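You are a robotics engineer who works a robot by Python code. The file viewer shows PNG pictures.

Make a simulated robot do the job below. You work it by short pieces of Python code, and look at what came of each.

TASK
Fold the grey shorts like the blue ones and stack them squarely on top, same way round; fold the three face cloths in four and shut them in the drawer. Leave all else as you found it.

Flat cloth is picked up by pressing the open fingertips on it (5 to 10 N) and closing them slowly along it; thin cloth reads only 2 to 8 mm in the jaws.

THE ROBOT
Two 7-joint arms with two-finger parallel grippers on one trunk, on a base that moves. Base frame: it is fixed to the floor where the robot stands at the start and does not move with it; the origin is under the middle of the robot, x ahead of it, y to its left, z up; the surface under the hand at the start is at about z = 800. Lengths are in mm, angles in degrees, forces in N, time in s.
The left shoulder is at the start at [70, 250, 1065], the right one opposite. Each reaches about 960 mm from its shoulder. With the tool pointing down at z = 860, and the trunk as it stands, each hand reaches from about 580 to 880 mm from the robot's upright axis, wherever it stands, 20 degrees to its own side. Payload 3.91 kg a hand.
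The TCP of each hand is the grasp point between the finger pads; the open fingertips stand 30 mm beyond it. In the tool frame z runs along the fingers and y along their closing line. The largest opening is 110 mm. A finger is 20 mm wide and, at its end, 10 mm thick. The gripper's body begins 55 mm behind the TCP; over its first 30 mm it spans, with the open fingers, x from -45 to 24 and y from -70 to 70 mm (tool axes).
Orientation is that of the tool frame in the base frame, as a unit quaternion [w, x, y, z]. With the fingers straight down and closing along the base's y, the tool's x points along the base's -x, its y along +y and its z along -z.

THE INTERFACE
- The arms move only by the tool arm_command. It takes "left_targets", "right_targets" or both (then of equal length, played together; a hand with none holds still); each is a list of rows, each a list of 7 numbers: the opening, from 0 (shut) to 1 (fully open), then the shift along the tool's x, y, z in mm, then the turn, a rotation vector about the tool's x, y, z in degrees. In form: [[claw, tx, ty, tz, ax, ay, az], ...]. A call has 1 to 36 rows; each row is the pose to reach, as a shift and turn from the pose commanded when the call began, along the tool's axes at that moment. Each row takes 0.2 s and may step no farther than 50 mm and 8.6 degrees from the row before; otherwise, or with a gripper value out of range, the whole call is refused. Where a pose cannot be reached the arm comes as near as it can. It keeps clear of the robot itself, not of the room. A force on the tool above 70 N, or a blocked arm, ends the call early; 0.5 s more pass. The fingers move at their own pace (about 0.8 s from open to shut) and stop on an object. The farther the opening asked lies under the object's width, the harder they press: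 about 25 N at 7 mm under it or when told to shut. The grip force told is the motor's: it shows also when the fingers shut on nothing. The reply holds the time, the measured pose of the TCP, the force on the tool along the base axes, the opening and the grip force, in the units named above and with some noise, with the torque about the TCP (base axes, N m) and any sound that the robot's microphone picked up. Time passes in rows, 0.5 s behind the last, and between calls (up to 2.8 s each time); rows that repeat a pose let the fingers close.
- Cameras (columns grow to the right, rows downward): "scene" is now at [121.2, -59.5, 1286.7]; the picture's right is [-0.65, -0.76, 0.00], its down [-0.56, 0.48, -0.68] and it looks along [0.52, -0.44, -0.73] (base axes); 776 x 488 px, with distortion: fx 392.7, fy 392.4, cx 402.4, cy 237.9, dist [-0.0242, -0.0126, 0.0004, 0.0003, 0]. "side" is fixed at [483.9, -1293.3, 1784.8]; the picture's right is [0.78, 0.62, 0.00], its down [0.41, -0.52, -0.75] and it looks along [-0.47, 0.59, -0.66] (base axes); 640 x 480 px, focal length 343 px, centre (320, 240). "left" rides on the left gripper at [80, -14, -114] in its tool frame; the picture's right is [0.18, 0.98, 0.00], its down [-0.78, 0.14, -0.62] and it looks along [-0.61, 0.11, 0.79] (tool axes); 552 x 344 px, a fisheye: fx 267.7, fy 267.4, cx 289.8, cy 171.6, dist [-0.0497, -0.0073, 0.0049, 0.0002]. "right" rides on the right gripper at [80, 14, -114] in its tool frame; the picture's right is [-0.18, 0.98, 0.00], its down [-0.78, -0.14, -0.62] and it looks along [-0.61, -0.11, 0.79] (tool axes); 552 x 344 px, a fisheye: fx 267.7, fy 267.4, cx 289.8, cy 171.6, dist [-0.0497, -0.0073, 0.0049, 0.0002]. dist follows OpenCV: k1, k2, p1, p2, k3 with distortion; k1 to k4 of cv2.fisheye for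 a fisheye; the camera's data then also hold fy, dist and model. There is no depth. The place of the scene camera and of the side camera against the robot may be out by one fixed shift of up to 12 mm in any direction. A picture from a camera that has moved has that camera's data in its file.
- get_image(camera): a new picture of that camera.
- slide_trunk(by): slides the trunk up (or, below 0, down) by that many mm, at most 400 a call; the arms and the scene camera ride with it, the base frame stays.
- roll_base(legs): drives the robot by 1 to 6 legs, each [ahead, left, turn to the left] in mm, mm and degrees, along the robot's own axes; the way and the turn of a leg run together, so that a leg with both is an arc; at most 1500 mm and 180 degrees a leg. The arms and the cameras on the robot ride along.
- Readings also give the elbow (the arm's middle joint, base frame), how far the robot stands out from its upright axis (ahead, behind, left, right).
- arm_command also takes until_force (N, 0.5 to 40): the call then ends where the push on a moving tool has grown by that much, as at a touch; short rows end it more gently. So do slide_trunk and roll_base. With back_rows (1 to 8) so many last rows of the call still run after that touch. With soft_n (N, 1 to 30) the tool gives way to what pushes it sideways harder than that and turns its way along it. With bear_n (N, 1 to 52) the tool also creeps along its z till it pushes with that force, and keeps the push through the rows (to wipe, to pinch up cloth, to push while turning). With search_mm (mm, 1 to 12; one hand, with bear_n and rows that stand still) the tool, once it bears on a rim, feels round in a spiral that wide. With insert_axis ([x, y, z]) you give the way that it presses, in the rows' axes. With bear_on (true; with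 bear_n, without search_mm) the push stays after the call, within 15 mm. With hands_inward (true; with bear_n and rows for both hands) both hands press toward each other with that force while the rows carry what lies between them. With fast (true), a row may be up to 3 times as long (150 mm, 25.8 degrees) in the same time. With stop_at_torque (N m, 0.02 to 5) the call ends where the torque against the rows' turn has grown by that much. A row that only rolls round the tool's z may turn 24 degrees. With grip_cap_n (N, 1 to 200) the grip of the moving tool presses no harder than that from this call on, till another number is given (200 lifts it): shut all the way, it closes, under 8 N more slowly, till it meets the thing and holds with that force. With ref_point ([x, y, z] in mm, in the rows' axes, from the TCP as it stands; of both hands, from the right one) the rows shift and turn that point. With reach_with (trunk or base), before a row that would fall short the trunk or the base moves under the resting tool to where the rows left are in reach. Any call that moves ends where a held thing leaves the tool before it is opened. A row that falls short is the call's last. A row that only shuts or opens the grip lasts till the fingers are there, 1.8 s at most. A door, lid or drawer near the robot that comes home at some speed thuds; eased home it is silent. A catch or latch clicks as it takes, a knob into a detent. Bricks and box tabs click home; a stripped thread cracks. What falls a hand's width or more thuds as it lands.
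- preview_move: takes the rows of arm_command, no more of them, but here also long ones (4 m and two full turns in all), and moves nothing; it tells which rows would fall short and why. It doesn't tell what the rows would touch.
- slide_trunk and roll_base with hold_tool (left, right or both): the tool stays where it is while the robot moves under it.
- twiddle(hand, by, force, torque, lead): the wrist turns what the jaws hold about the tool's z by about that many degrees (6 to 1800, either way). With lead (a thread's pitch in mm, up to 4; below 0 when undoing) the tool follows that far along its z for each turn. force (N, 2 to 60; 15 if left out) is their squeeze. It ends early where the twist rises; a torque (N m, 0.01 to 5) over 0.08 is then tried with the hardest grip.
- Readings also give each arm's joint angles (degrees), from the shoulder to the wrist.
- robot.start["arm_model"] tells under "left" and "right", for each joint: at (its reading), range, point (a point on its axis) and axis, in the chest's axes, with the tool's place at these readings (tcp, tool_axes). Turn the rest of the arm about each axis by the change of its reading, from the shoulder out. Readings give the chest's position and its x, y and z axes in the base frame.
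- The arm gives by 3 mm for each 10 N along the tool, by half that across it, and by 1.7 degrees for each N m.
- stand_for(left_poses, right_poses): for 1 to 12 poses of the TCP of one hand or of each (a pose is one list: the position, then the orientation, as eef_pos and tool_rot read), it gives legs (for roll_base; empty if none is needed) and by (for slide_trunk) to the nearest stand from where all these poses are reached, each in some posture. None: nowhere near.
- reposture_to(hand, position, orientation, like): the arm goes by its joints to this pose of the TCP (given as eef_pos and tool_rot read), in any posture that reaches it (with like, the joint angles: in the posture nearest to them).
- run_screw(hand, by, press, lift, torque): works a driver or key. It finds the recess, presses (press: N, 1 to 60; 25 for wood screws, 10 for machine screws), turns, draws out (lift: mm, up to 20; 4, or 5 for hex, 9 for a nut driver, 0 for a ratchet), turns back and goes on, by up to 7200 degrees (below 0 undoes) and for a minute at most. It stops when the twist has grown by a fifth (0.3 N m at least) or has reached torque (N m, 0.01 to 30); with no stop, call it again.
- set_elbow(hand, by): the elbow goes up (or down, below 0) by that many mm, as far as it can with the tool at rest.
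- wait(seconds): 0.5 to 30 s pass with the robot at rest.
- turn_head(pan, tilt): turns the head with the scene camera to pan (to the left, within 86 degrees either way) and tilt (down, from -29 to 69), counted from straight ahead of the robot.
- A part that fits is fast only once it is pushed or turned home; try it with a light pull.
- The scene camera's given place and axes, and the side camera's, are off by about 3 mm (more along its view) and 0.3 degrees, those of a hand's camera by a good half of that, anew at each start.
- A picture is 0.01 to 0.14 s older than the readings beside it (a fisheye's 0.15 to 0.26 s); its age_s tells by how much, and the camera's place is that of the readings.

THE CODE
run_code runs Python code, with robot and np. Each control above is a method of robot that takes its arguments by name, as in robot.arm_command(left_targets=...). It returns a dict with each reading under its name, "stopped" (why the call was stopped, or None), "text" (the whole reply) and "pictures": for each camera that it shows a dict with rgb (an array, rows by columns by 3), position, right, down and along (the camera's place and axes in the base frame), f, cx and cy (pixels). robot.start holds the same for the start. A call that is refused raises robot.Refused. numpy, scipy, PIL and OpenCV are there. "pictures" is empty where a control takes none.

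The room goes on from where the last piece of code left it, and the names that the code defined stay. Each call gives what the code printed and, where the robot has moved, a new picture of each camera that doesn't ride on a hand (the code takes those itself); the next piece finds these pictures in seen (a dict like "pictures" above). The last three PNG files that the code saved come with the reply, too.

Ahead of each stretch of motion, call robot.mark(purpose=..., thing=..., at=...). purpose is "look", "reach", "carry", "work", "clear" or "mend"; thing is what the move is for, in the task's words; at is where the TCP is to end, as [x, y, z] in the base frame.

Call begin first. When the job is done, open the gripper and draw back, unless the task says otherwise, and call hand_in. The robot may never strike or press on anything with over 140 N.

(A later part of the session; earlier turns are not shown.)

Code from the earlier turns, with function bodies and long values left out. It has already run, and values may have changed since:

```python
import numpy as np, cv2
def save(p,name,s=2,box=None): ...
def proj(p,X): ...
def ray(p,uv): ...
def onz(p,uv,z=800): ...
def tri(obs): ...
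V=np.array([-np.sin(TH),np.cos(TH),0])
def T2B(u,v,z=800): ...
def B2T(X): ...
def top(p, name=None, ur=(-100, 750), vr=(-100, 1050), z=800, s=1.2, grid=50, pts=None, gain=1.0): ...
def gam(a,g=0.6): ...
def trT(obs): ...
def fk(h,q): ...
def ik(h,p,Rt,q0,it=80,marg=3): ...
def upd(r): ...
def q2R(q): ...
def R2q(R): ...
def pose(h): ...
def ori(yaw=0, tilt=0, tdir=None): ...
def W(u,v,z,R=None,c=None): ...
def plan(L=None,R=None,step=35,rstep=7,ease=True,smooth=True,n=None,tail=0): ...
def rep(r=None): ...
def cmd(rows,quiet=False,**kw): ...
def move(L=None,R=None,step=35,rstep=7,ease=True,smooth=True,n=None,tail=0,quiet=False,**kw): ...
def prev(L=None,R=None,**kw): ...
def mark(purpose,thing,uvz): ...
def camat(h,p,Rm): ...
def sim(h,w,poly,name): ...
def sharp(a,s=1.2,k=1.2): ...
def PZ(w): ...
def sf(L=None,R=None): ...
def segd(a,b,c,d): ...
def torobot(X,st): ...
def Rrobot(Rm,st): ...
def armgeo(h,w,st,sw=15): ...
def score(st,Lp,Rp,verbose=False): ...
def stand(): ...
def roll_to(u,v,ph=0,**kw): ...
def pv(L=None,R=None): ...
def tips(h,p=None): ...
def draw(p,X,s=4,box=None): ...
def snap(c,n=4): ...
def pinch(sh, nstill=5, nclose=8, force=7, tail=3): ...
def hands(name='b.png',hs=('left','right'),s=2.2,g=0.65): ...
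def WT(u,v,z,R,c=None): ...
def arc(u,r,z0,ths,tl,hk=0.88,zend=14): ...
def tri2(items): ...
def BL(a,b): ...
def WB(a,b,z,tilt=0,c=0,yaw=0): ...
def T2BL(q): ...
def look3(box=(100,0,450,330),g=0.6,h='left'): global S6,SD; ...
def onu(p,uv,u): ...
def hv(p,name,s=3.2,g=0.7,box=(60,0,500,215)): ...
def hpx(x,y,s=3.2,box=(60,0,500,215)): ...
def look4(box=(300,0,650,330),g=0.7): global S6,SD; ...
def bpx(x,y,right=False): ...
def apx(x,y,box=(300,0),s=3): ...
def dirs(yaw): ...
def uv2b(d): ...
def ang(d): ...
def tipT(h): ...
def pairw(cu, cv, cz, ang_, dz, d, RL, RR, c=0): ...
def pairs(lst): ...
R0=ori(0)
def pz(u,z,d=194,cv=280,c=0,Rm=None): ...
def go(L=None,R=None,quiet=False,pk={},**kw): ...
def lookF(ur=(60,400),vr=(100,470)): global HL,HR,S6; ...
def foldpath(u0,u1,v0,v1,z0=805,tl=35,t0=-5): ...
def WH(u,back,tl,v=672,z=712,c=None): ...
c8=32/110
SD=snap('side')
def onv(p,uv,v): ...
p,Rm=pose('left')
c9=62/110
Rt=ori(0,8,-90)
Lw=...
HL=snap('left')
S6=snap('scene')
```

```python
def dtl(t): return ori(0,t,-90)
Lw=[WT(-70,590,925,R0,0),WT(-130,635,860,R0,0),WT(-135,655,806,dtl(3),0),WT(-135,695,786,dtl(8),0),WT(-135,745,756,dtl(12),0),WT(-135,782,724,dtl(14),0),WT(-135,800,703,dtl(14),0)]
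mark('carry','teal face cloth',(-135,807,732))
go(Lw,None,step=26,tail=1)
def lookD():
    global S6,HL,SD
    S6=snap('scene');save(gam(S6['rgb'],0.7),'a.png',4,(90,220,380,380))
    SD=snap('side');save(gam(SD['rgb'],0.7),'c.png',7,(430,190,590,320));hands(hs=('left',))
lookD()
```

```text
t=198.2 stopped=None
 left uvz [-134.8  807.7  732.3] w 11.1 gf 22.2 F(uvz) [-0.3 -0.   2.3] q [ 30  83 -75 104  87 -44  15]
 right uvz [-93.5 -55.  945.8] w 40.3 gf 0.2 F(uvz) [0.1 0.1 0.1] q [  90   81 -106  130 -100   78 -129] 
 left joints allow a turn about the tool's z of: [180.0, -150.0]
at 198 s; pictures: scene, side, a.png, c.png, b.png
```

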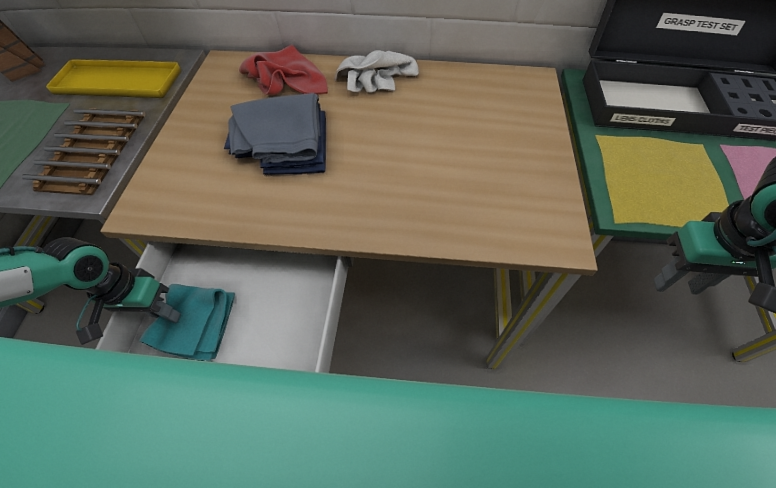

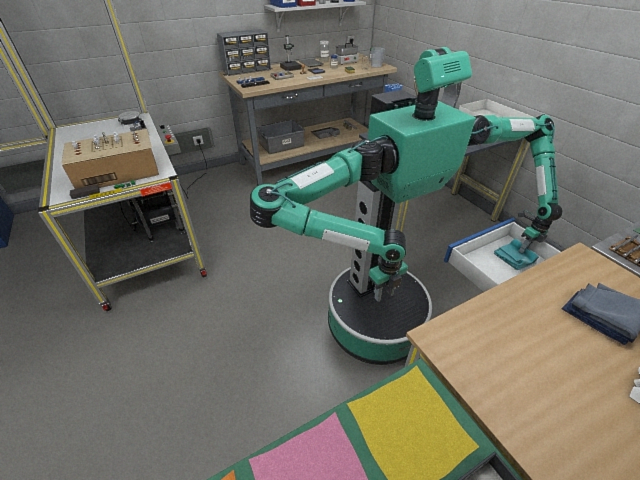

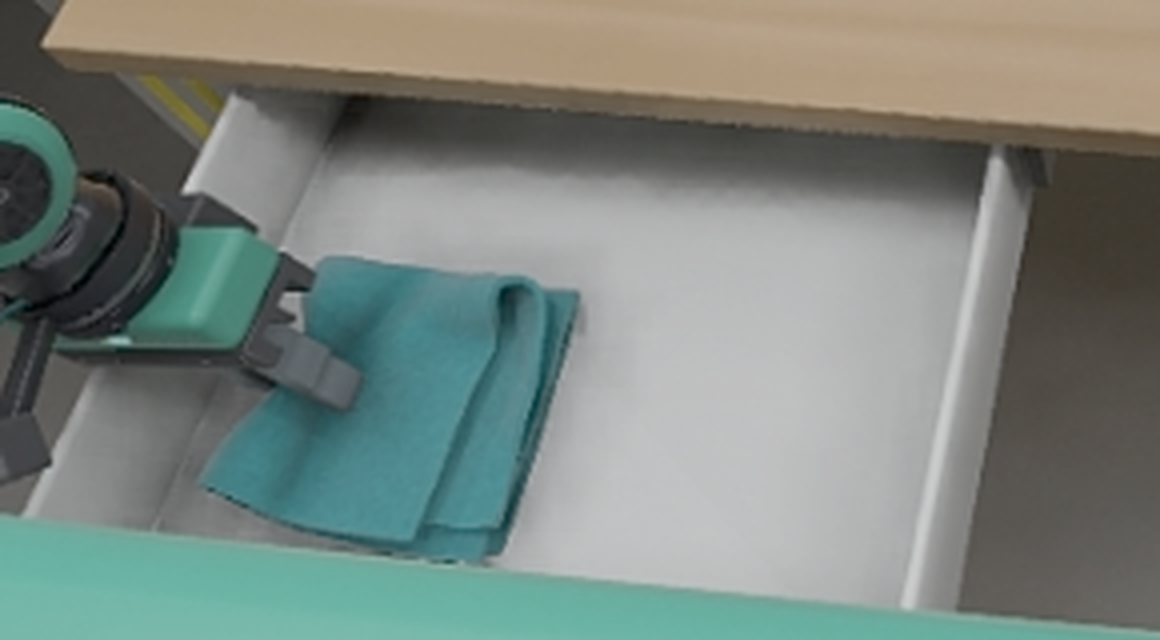

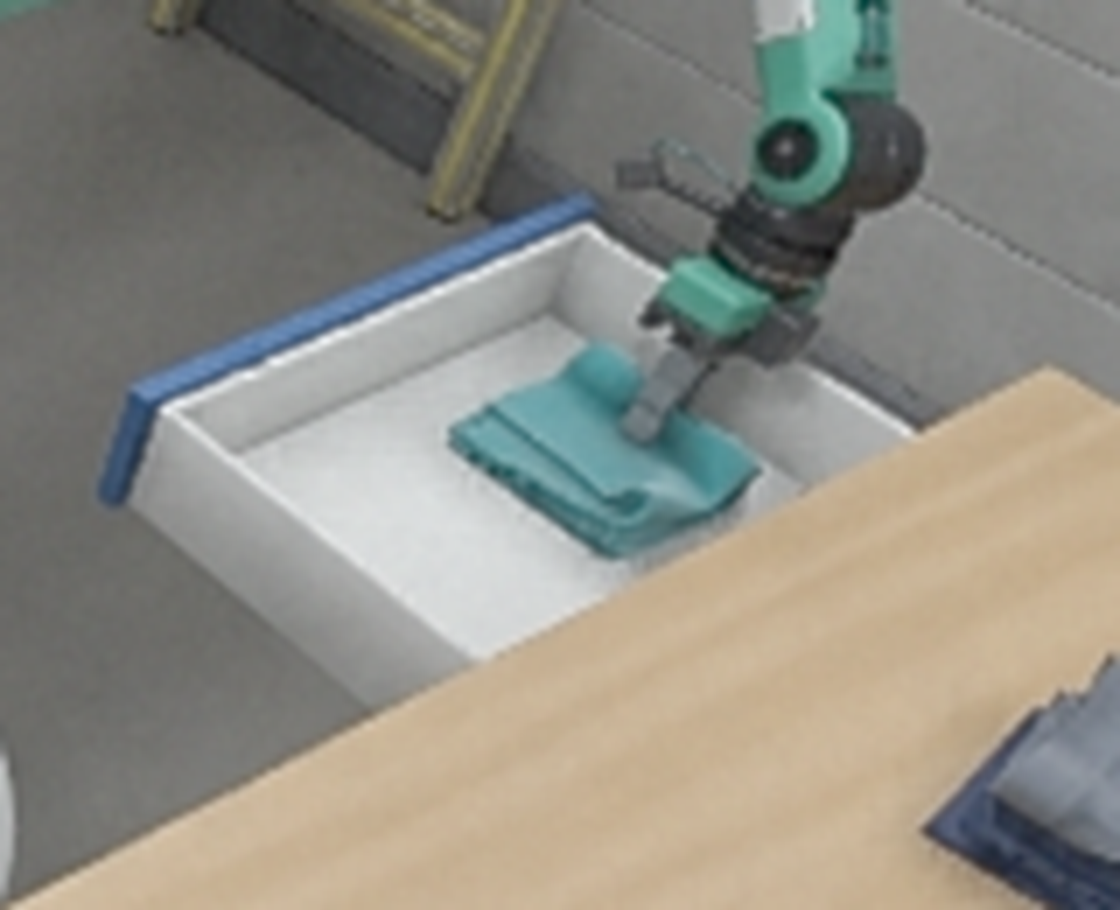

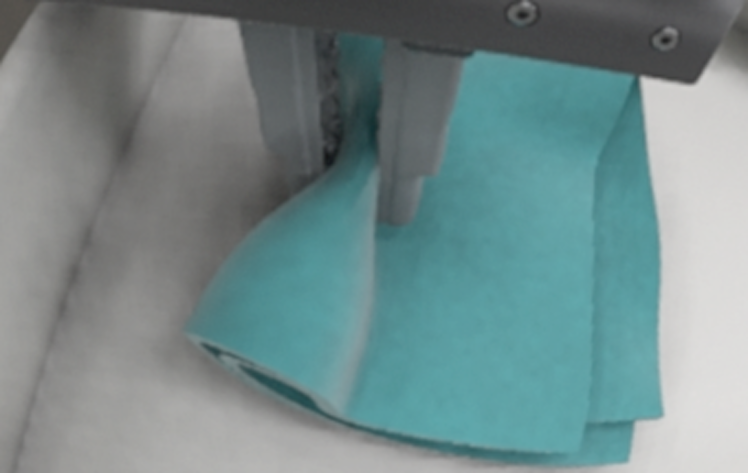

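```python
mark('clear','teal face cloth',(-60,700,930))
c10=46/110
go([WT(-135,803,705,dtl(10),0.1),WT(-135,819,708,dtl(6),c10),WT(-135,822,745,dtl(3),c10),WT(-125,800,830,R0,c10),WT(-60,700,900,R0,c10)],None,step=25)
lookD();top(S6,'t1.png',ur=(-230,50),vr=(460,900),z=692,s=2,grid=20,gain=1.3)
```

```text
t=201.5 stopped=None
 left uvz [-60.1 699.4 930. ] w 45.1 gf 0.0 F(uvz) [-0.7 -0.5  0.7] q [ 50  76 -62 124  76 -86  46]
 right uvz [-93.6 -55.1 945.8] w 40.3 gf 0.0 F(uvz) [ 0.   0.  -0.1] q [  90   81 -106  130 -100   78 -129] 
 left joints allow a turn about the tool's z of: [220.0, -120.0]
at 201 s; pictures: scene, side, c.png, b.png, t1.png
```

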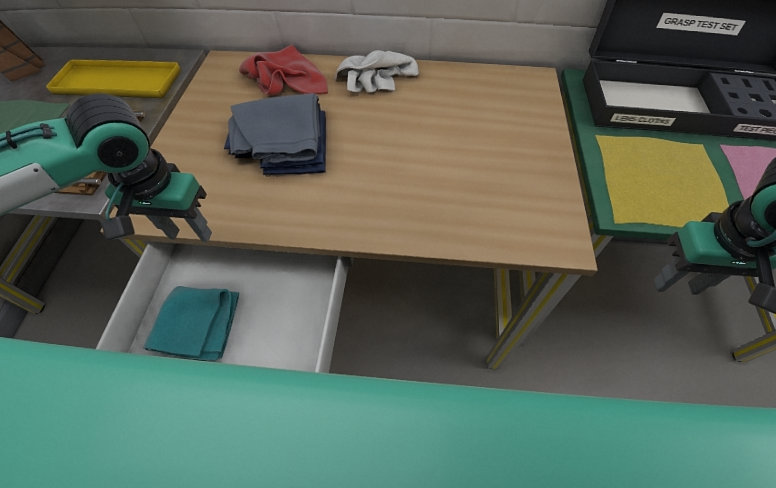

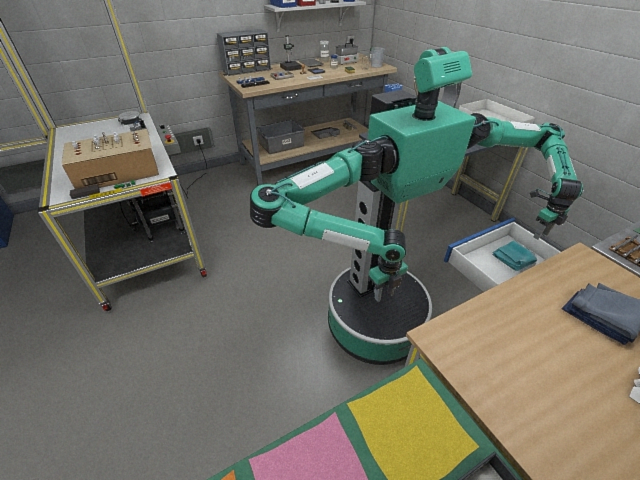

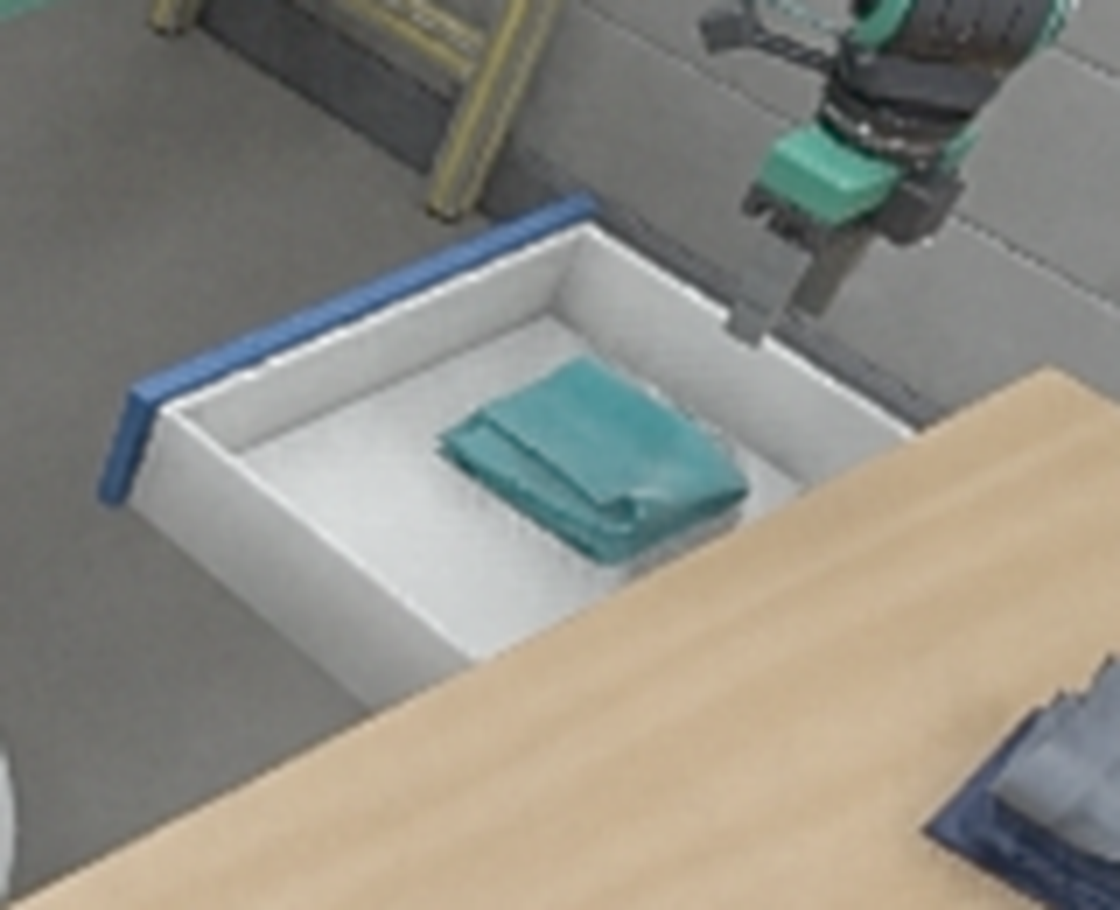

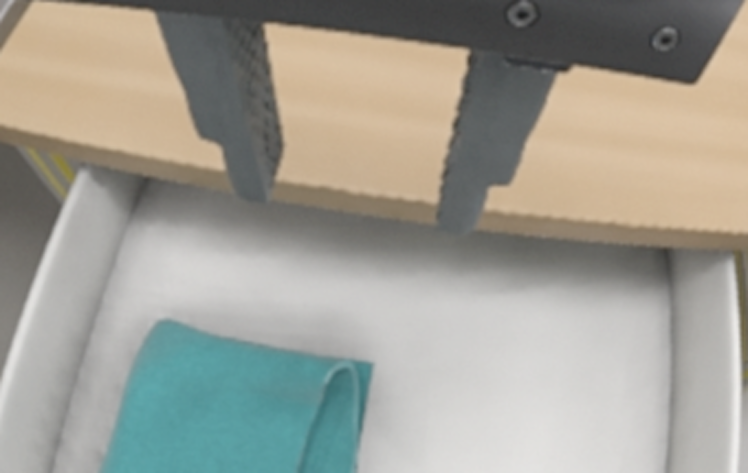

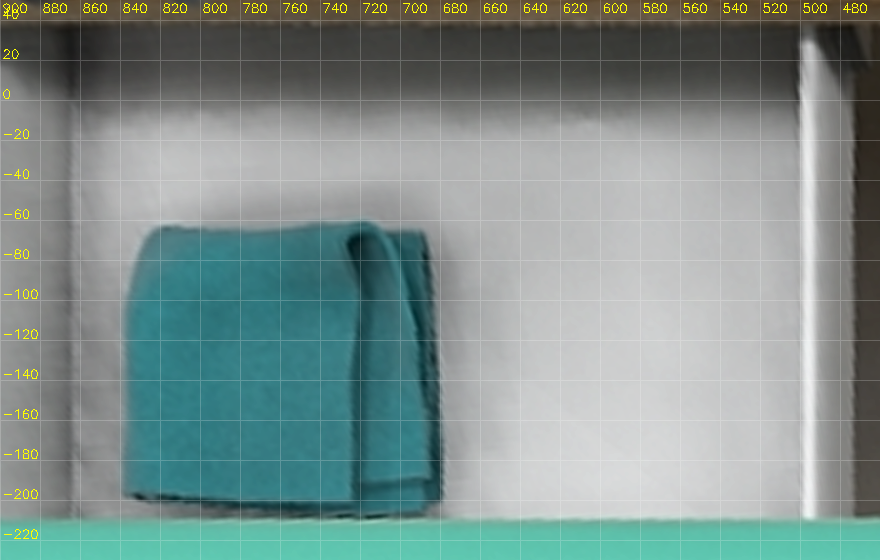

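```python
mark('reach','white face cloth',(480,435,935))
roll_to(-205,345,0)
S7=snap('scene',12)
px=proj(S7,T2B(530,470,820))[0].astype(int);print(px)
save(gam(sharp(S7['rgb']),0.95),'a.png',9,(px[0]-70,px[1]-50,px[0]+70,px[1]+50));PXW=(px[0]-70,px[1]-50)
px=proj(S7,T2B(520,715,820))[0].astype(int);print(px)
save(gam(sharp(S7['rgb']),0.7),'b.png',9,(px[0]-70,px[1]-50,px[0]+70,px[1]+50))
```

```text
t=203.7 stopped=None
 left uvz [235.2 724.8 930.9] w 45.1 gf 0.1 F(uvz) [-0.5 -0.8  0.9] q [ 50  76 -62 124  76 -86  46]
 right uvz [198.4 -29.9 947.1] w 40.3 gf 0.1 F(uvz) [-0.1  0.2  0.1] q [  90   81 -106  131 -101   78 -129] 
 
stand [-1.985e+02  3.458e+02 -1.000e-01  1.557e+02]
[370 149]
[258 146]
at 204 s; pictures: scene, side, a.png, b.png
```

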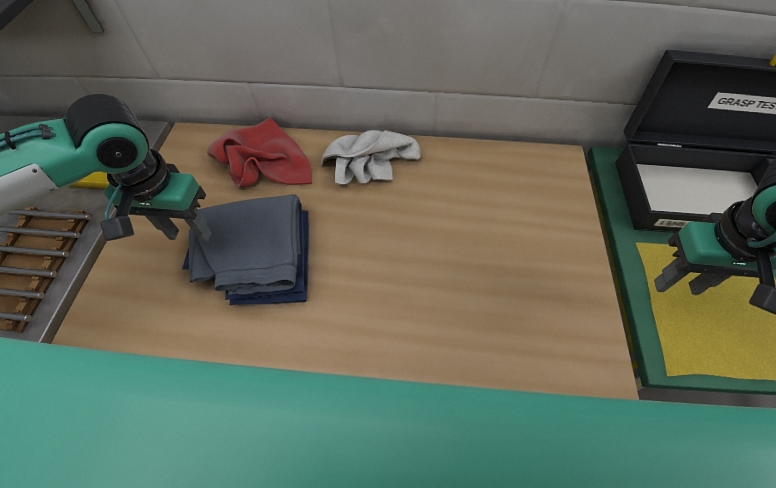

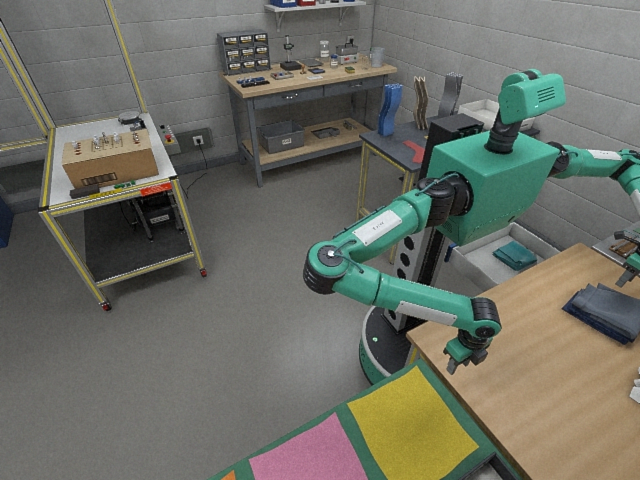

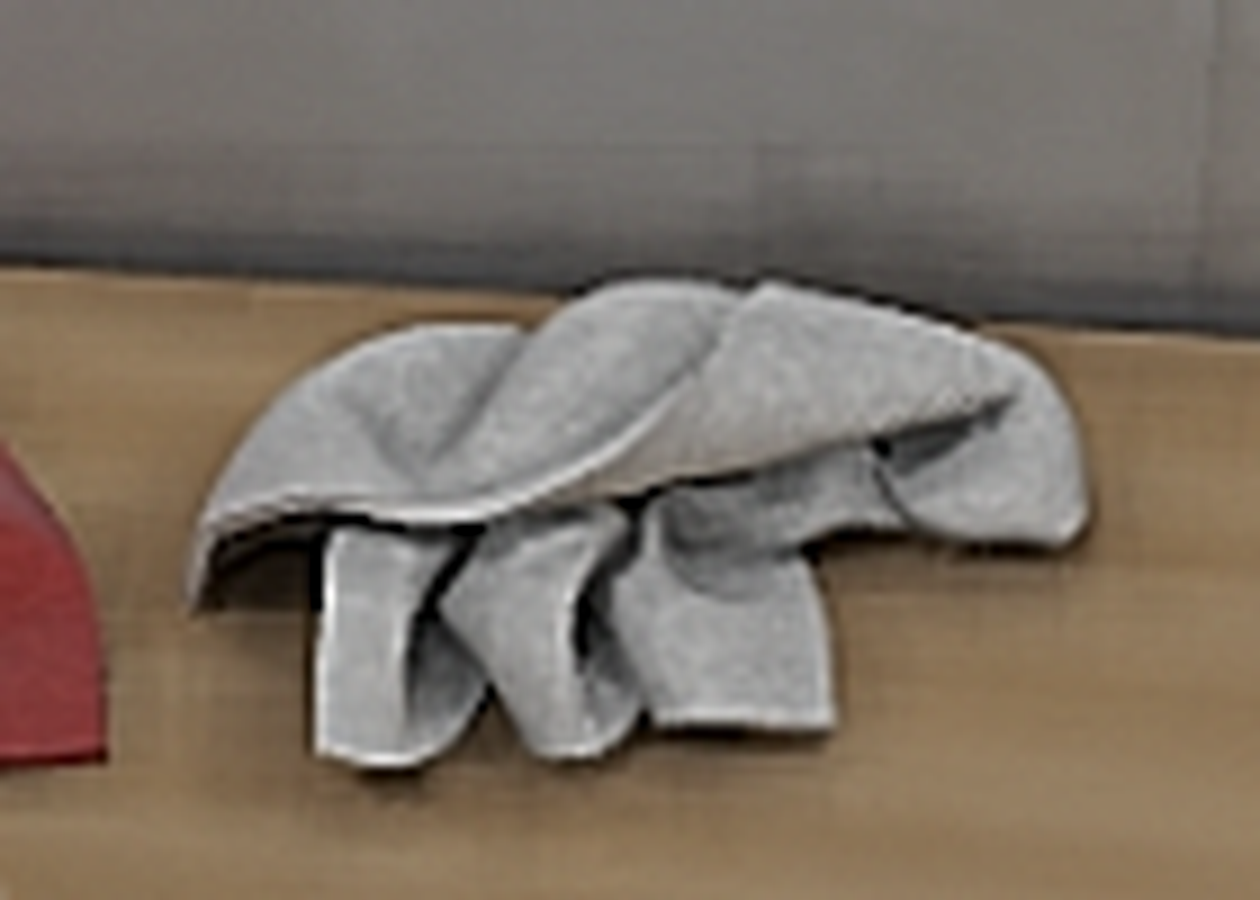

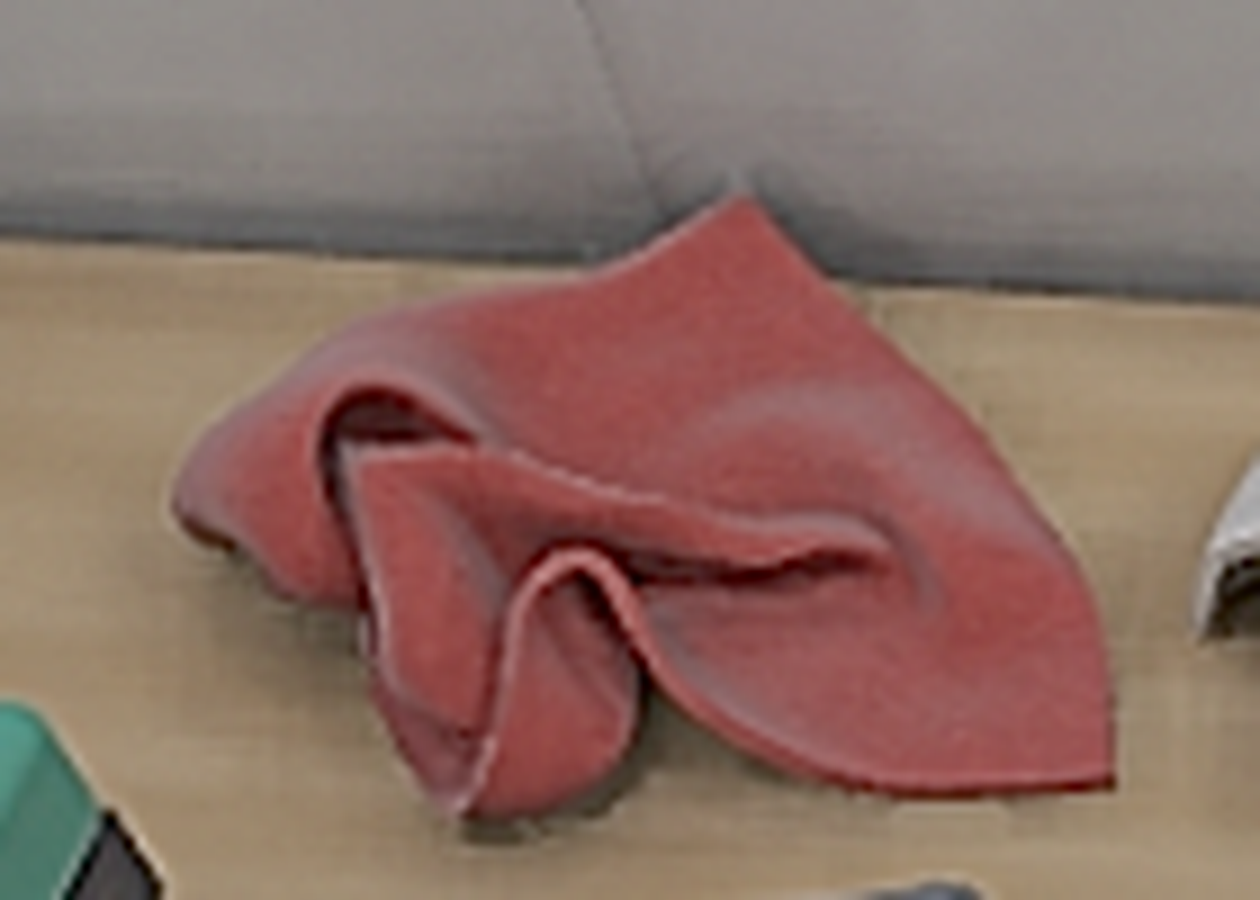

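```python
A=B2T(onz(S7,apx(835,720,PXW,9),803))[0];B=B2T(onz(S7,apx(318,755,PXW,9),805))[0];print(A,B)
c11=44/110
go([W(440,625,930,R0,c11)],[W(400,300,935,R0,c11),W(478,430,915,R0,c11)],step=40)
HL=snap('left',8);HR=snap('right',8);hv(HL,'a.png',g=0.9);hv(HR,'b.png',g=0.9)
top(HR,'t1.png',ur=(430,600),vr=(350,600),z=800,s=4,grid=10)
```

```text
[466.87159495 416.3193793  803.        ] [444.58800277 534.48280774 805.        ]
t=207.8 stopped=None
 left uvz [441.8 626.  929.2] w 44.1 gf 0.1 F(uvz) [-0.4 -0.4  1. ] q [ 63  43 -64  90  70 -96  42]
 right uvz [479.  429.  913.9] w 43.5 gf 0.1 F(uvz) [ 0.1  0.  -0.2] q [  84   -2  -98   56  -91   80 -121] 
 left joints allow a turn about the tool's z of: [210.0, -140.0] | right joints allow a turn about the tool's z of: [290.0, -50.0]
at 208 s; pictures: scene, side, a.png, b.png, t1.png
```

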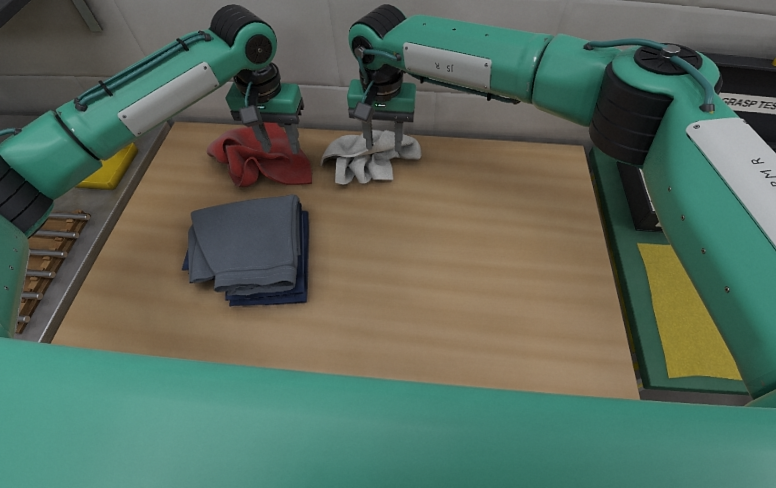

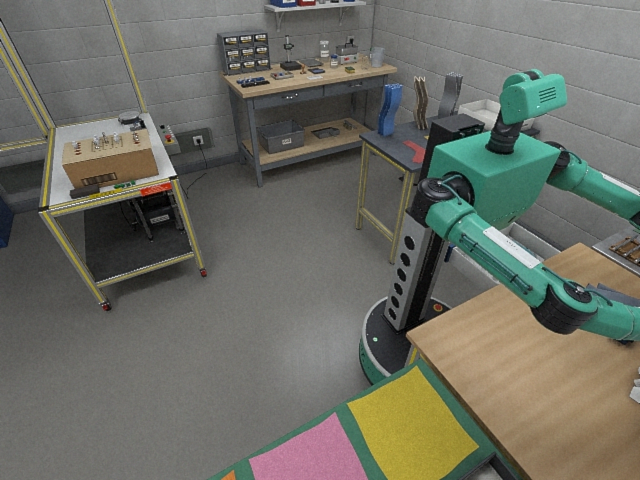

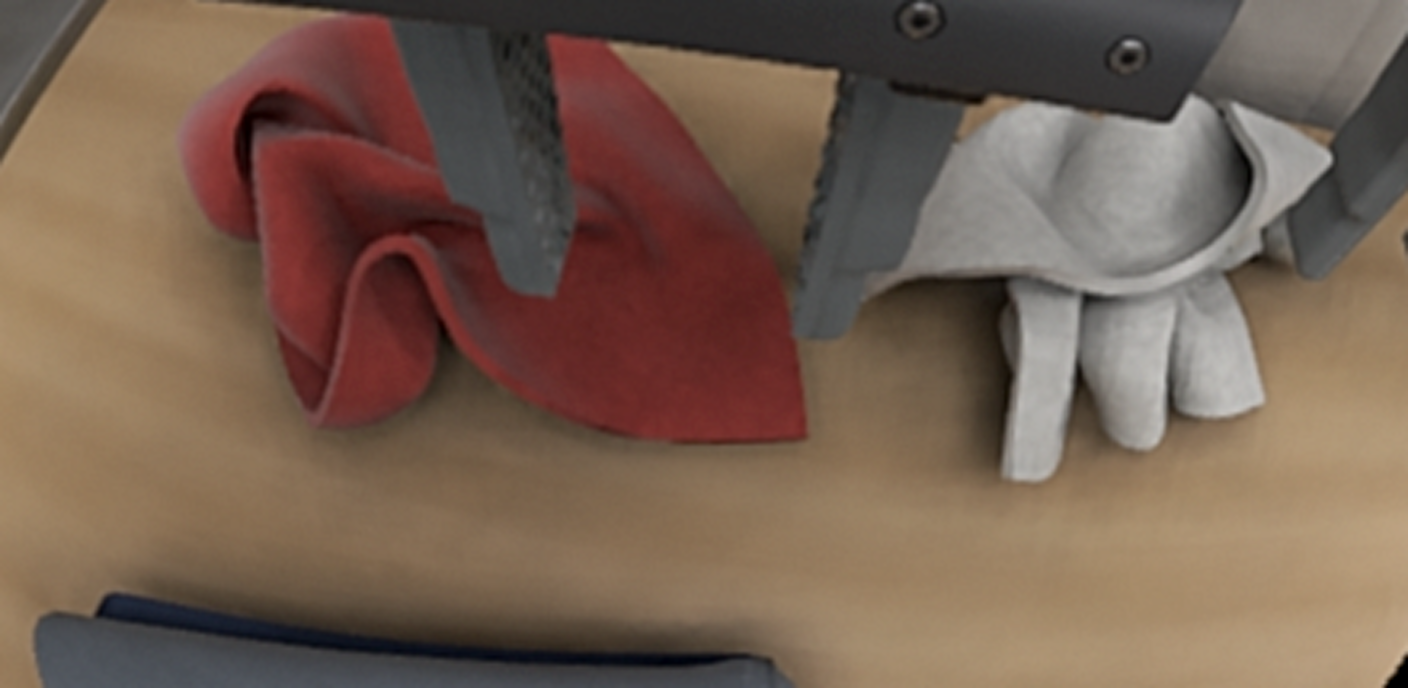

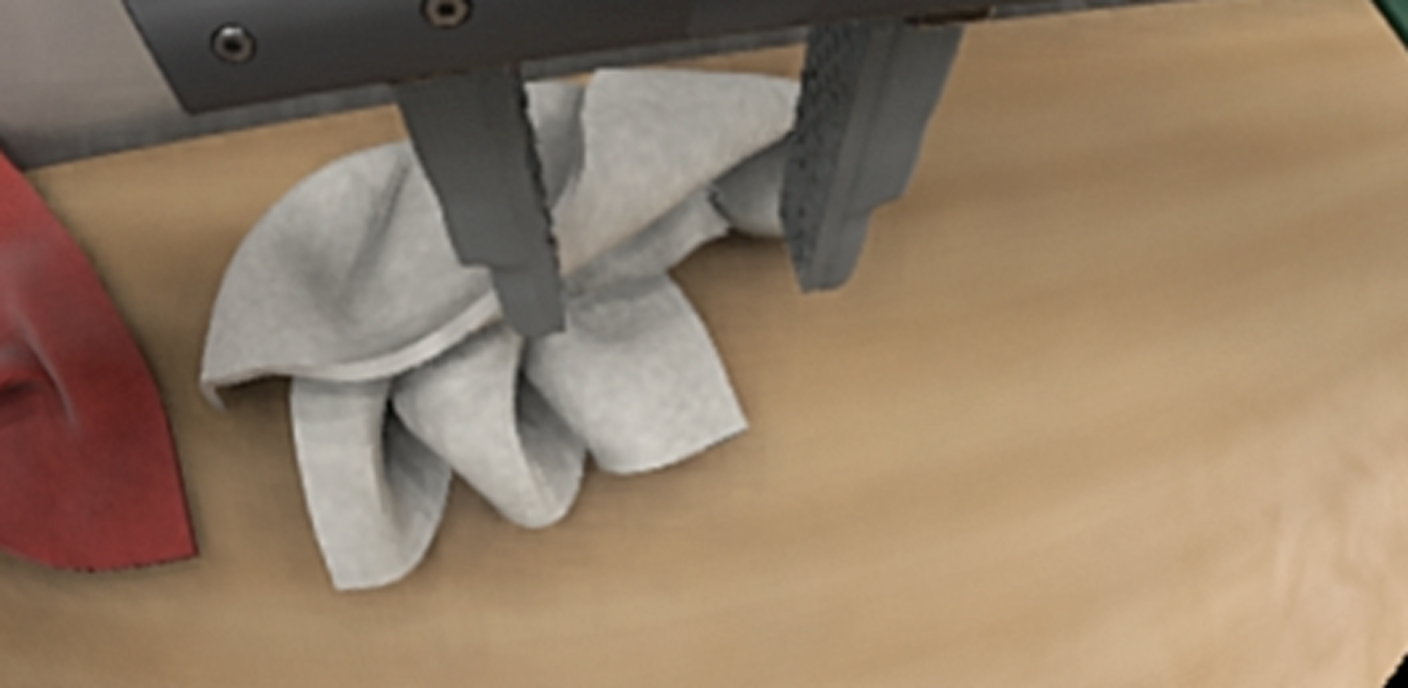

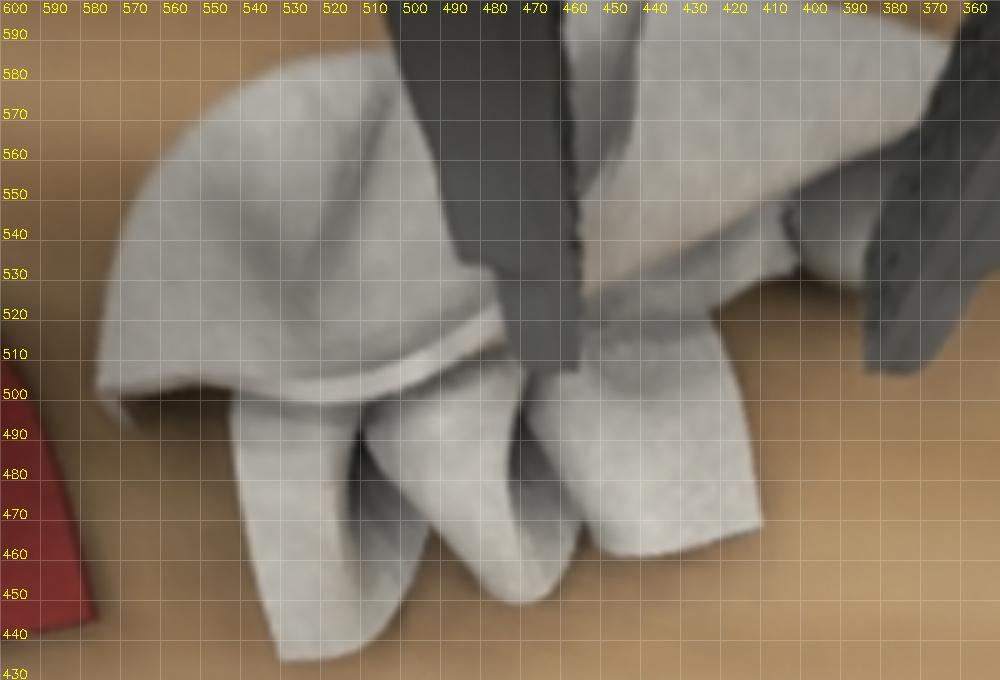

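```python
print('A',trT([(HL,hpx(1264,402)),(HR,hpx(747,427))]))
print('B',trT([(HL,hpx(1004,477)),(HR,hpx(337,588))]))
print('D',trT([(HL,hpx(862,303)),(HR,hpx(224,411))]))
print('C',trT([(HL,hpx(1228,100)),(HR,hpx(597,70))]))
print('lobe2',trT([(HL,hpx(1140,450)),(HR,hpx(537,527))]))
yw=8;fR,lR=dirs(yw);cA=np.array([468,411.5]);pR=cA+lR*22+fR*16;print(pR)
mark('reach','white face cloth',(*pR,830))
go(None,[W(*pR,870,ori(yw),40/110),W(*pR,835)],step=16,quiet=True)
pinch({'right':uv2b(lR*13)},nstill=6,nclose=8)
hands()
```

```text
A (array([470.5, 408.7, 793.9]), array([0.2, 0.2]))
B (array([433.8, 525.5, 811.1]), array([0.3, 0.3]))
D (array([495.9, 570.6, 792.2]), array([0.4, 0.4]))
C (array([573.2, 434.6, 838.3]), array([0.8, 0.8]))
lobe2 (array([449.3, 470.9, 798.8]), array([0., 0.]))
[480.78248088 435.51266713]
t=214.1 stopped=None
 left uvz [441.2 626.  929.2] w 44.1 gf 0.0 F(uvz) [-0.5 -0.2  1. ] q [ 63  43 -64  90  70 -96  42]
 right uvz [479.9 448.  833.3] w 3.6 gf 25.0 F(uvz) [-1.1 -2.1  6.6] q [  77   -8 -101   44  -93   75 -134] 
 right joints allow a turn about the tool's z of: [310.0, -30.0]
at 214 s; pictures: scene, side, b.png
```

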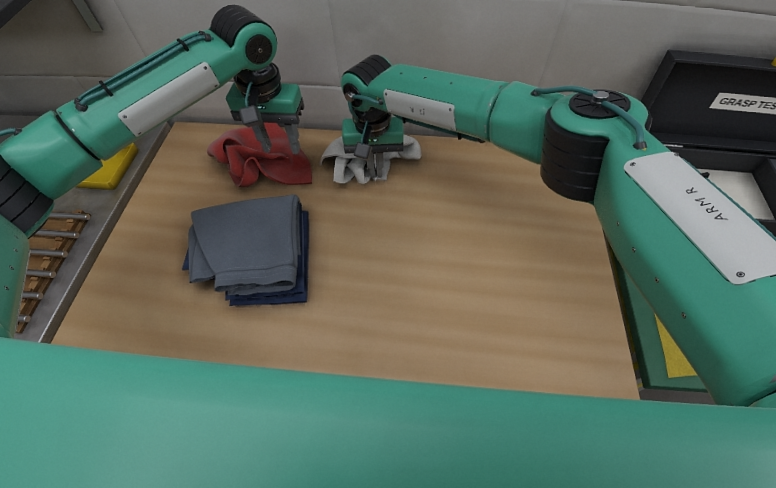

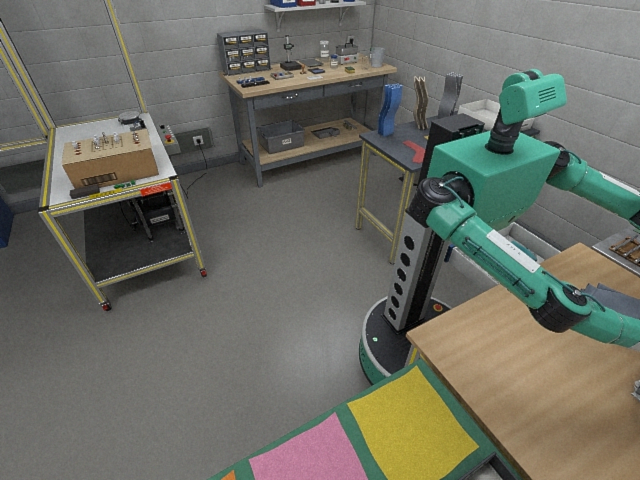

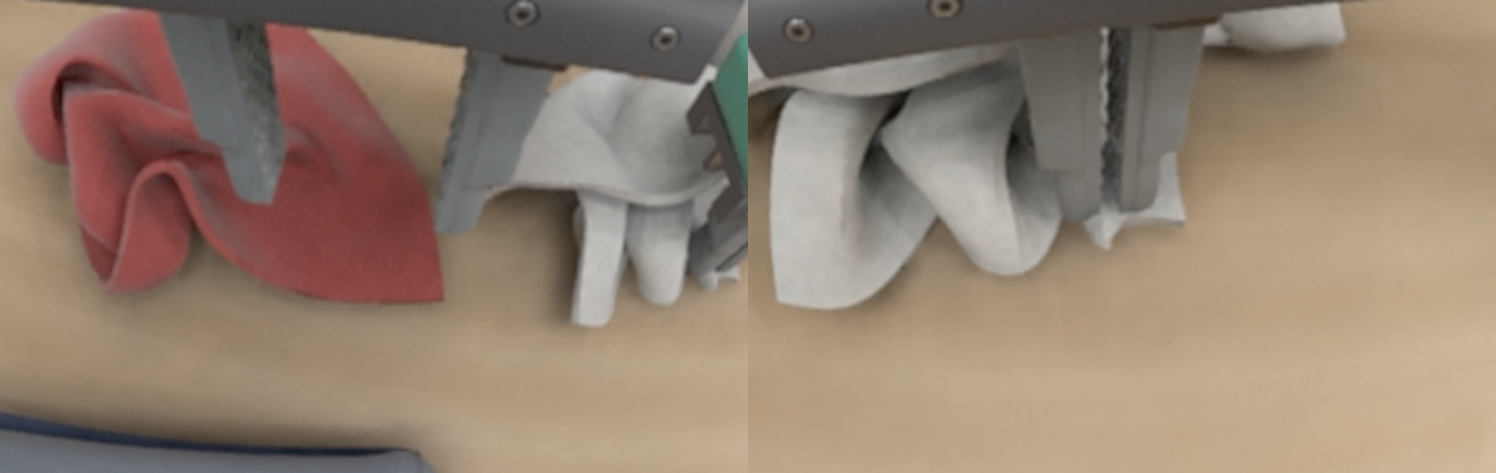

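```python
mark('work','white face cloth',(430,345,925))
go([W(435,615,930,R0,c11),W(425,560,925,R0,c11)],[WT(470,435,850,ori(5,5,90),0),WT(425,345,895,ori(0,15,90),0)],step=22,tail=1)
HL=snap('left',6);HR=snap('right',6);hv(HL,'a.png',g=0.9);hv(HR,'b.png',g=0.9)
S6=snap('scene');save(gam(S6['rgb'],0.9),'c.png',5,(270,80,480,240))
```

```text
t=216.5 stopped=None
 left uvz [424.5 560.2 924.2] w 44.1 gf 0.1 F(uvz) [-0.4 -0.4  0.8] q [ 62  38 -65  93  68 -97  49]
 right uvz [423.9 337.  920.4] w 2.3 gf 24.8 F(uvz) [0.2 0.4 0.1] q [  81   22  -94   86  -92   69 -117] 
 left joints allow a turn about the tool's z of: [220.0, -130.0] | right joints allow a turn about the tool's z of: [290.0, -50.0]
at 217 s; pictures: scene, side, a.png, b.png, c.png
```

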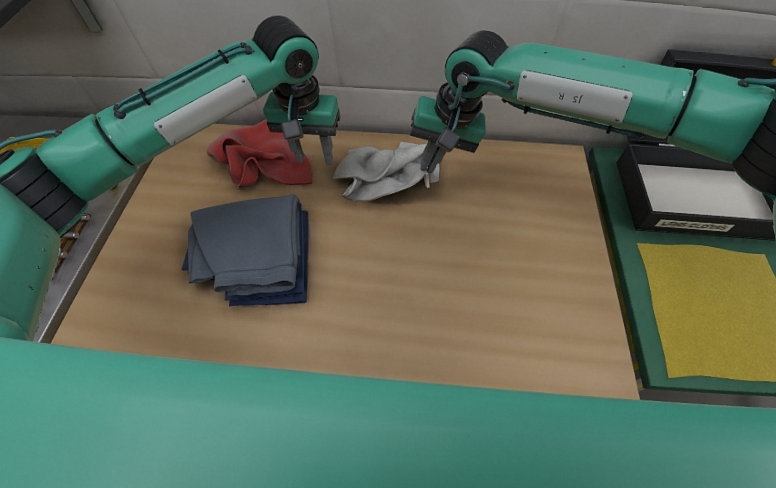

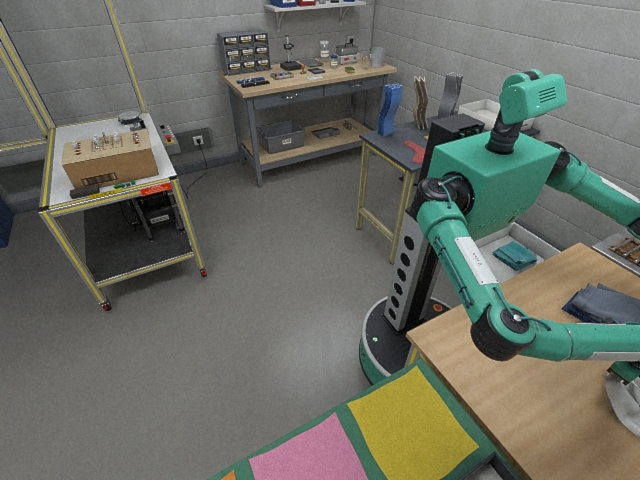

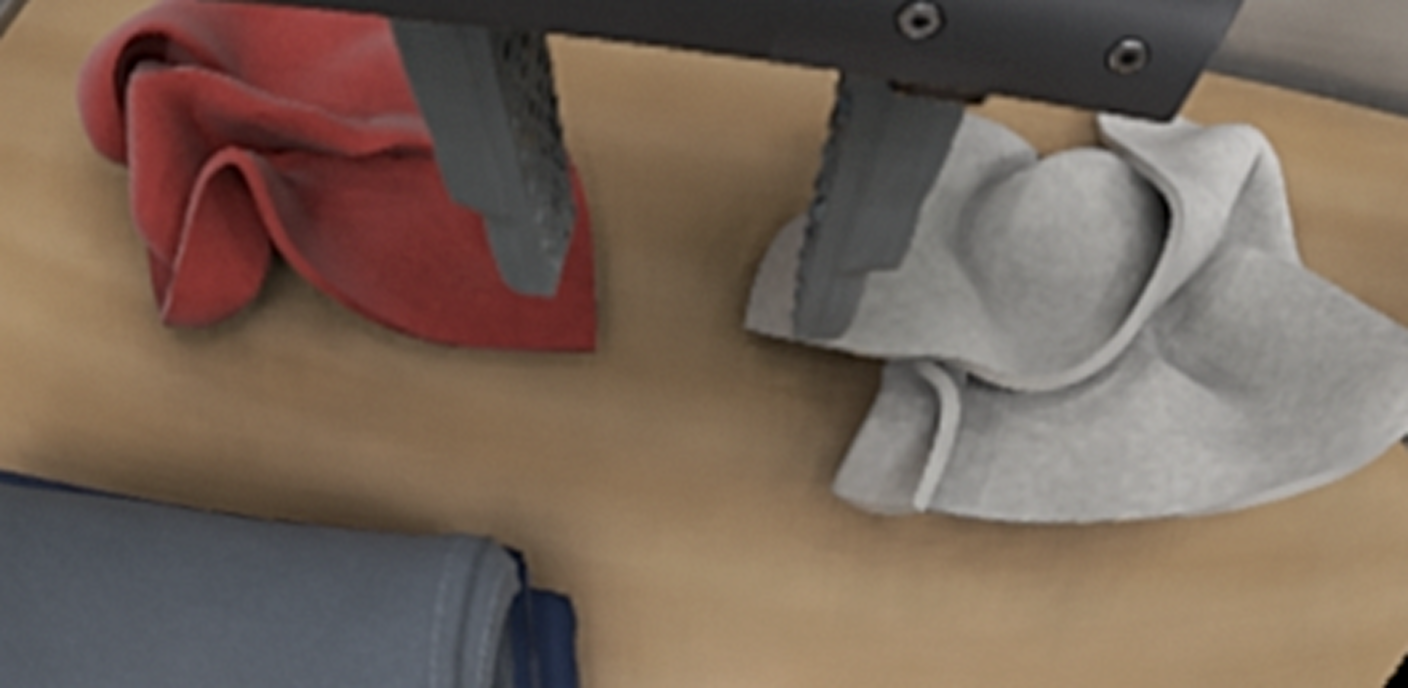

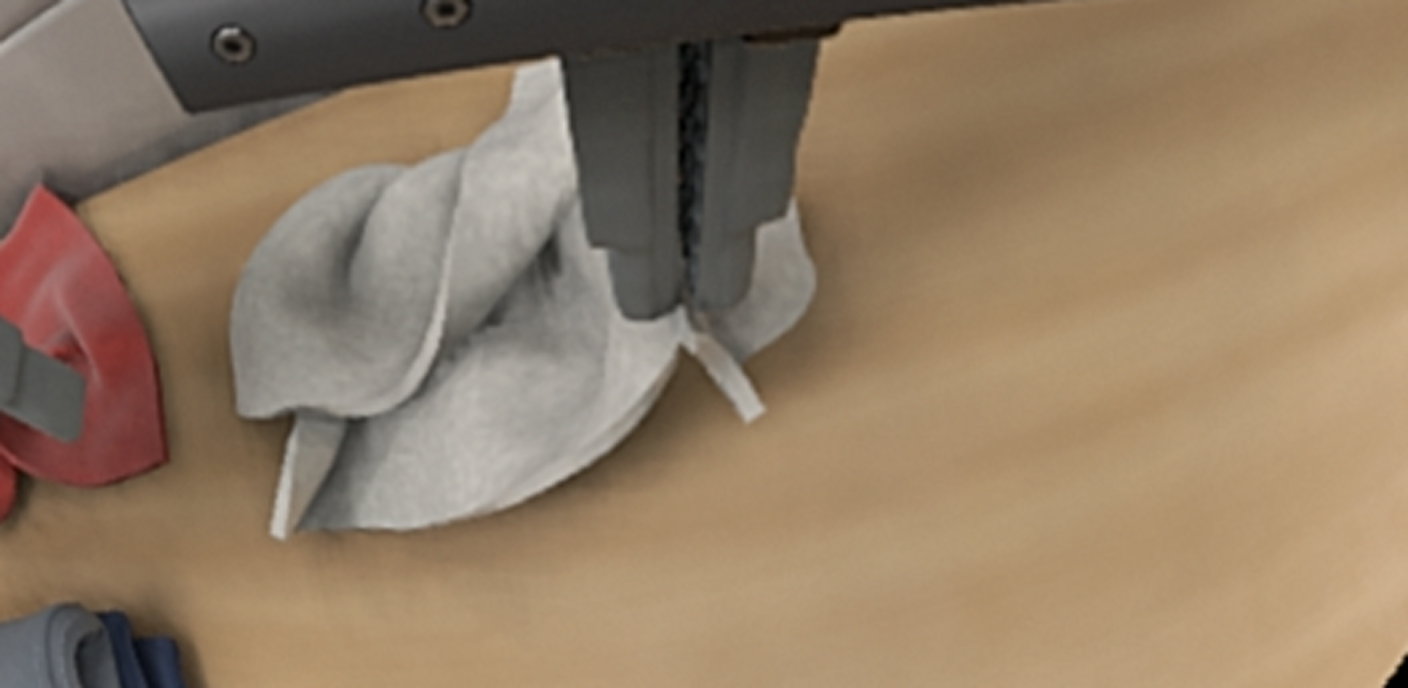

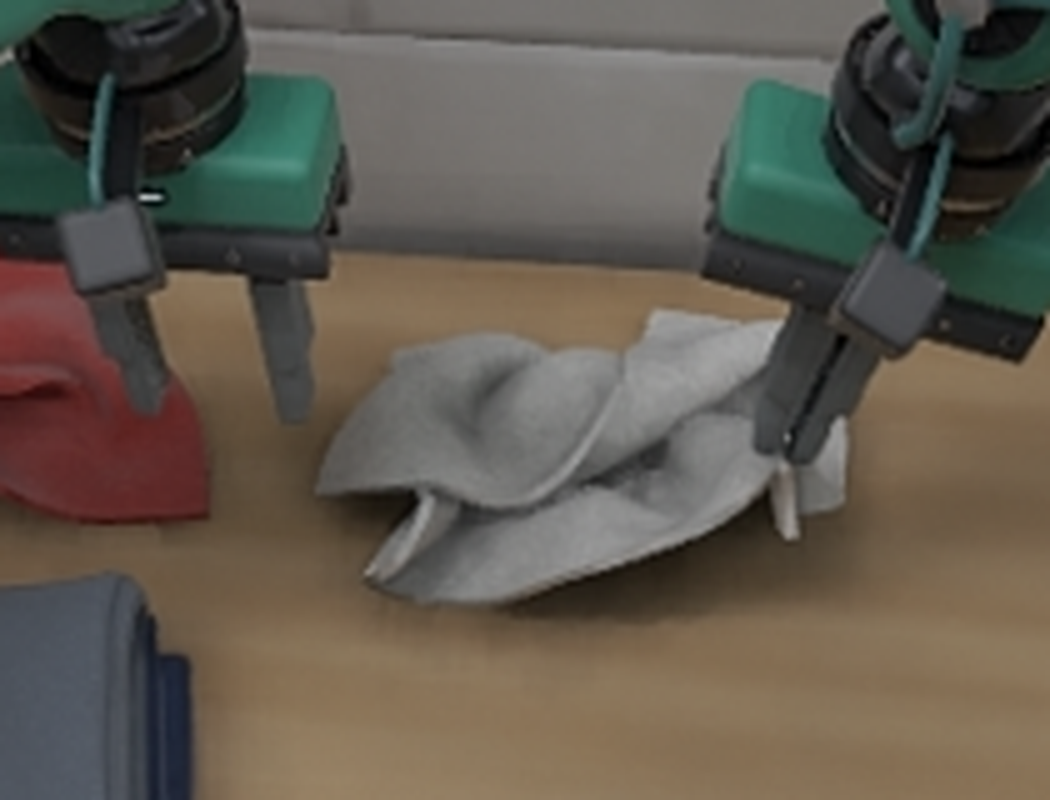

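```python
print('Btip',trT([(HL,hpx(922,511)),(HR,hpx(278,538)),(S6,apx(368,575,(270,80),5))]))
print('B far',trT([(HL,hpx(930,365)),(HR,hpx(303,415)),(S6,apx(425,492,(270,80),5))]))
print('D',trT([(HL,hpx(746,330)),(HR,hpx(240,414))]))
print(B2T(onz(HL,[hpx(835,490),hpx(885,365),hpx(1000,520),hpx(1100,520)],805)))
top(HL,'t1.png',ur=(380,540),vr=(380,580),z=805,s=4.5,grid=10)
```

```text
Btip (array([398.3, 496.3, 827.7]), array([6.3, 4.5, 9.7]))
B far (array([445.2, 489. , 819.5]), array([0.9, 2.7, 3.4]))
D (array([462.5, 541.4, 790.3]), array([0.2, 0.2]))
[[409.15118137 509.78872263 805.        ]
 [450.04181672 498.49503512 805.        ]
 [403.76160256 459.83958757 805.        ]
 [404.38980433 426.25196404 805.        ]]
at 217 s; pictures: t1.png
```

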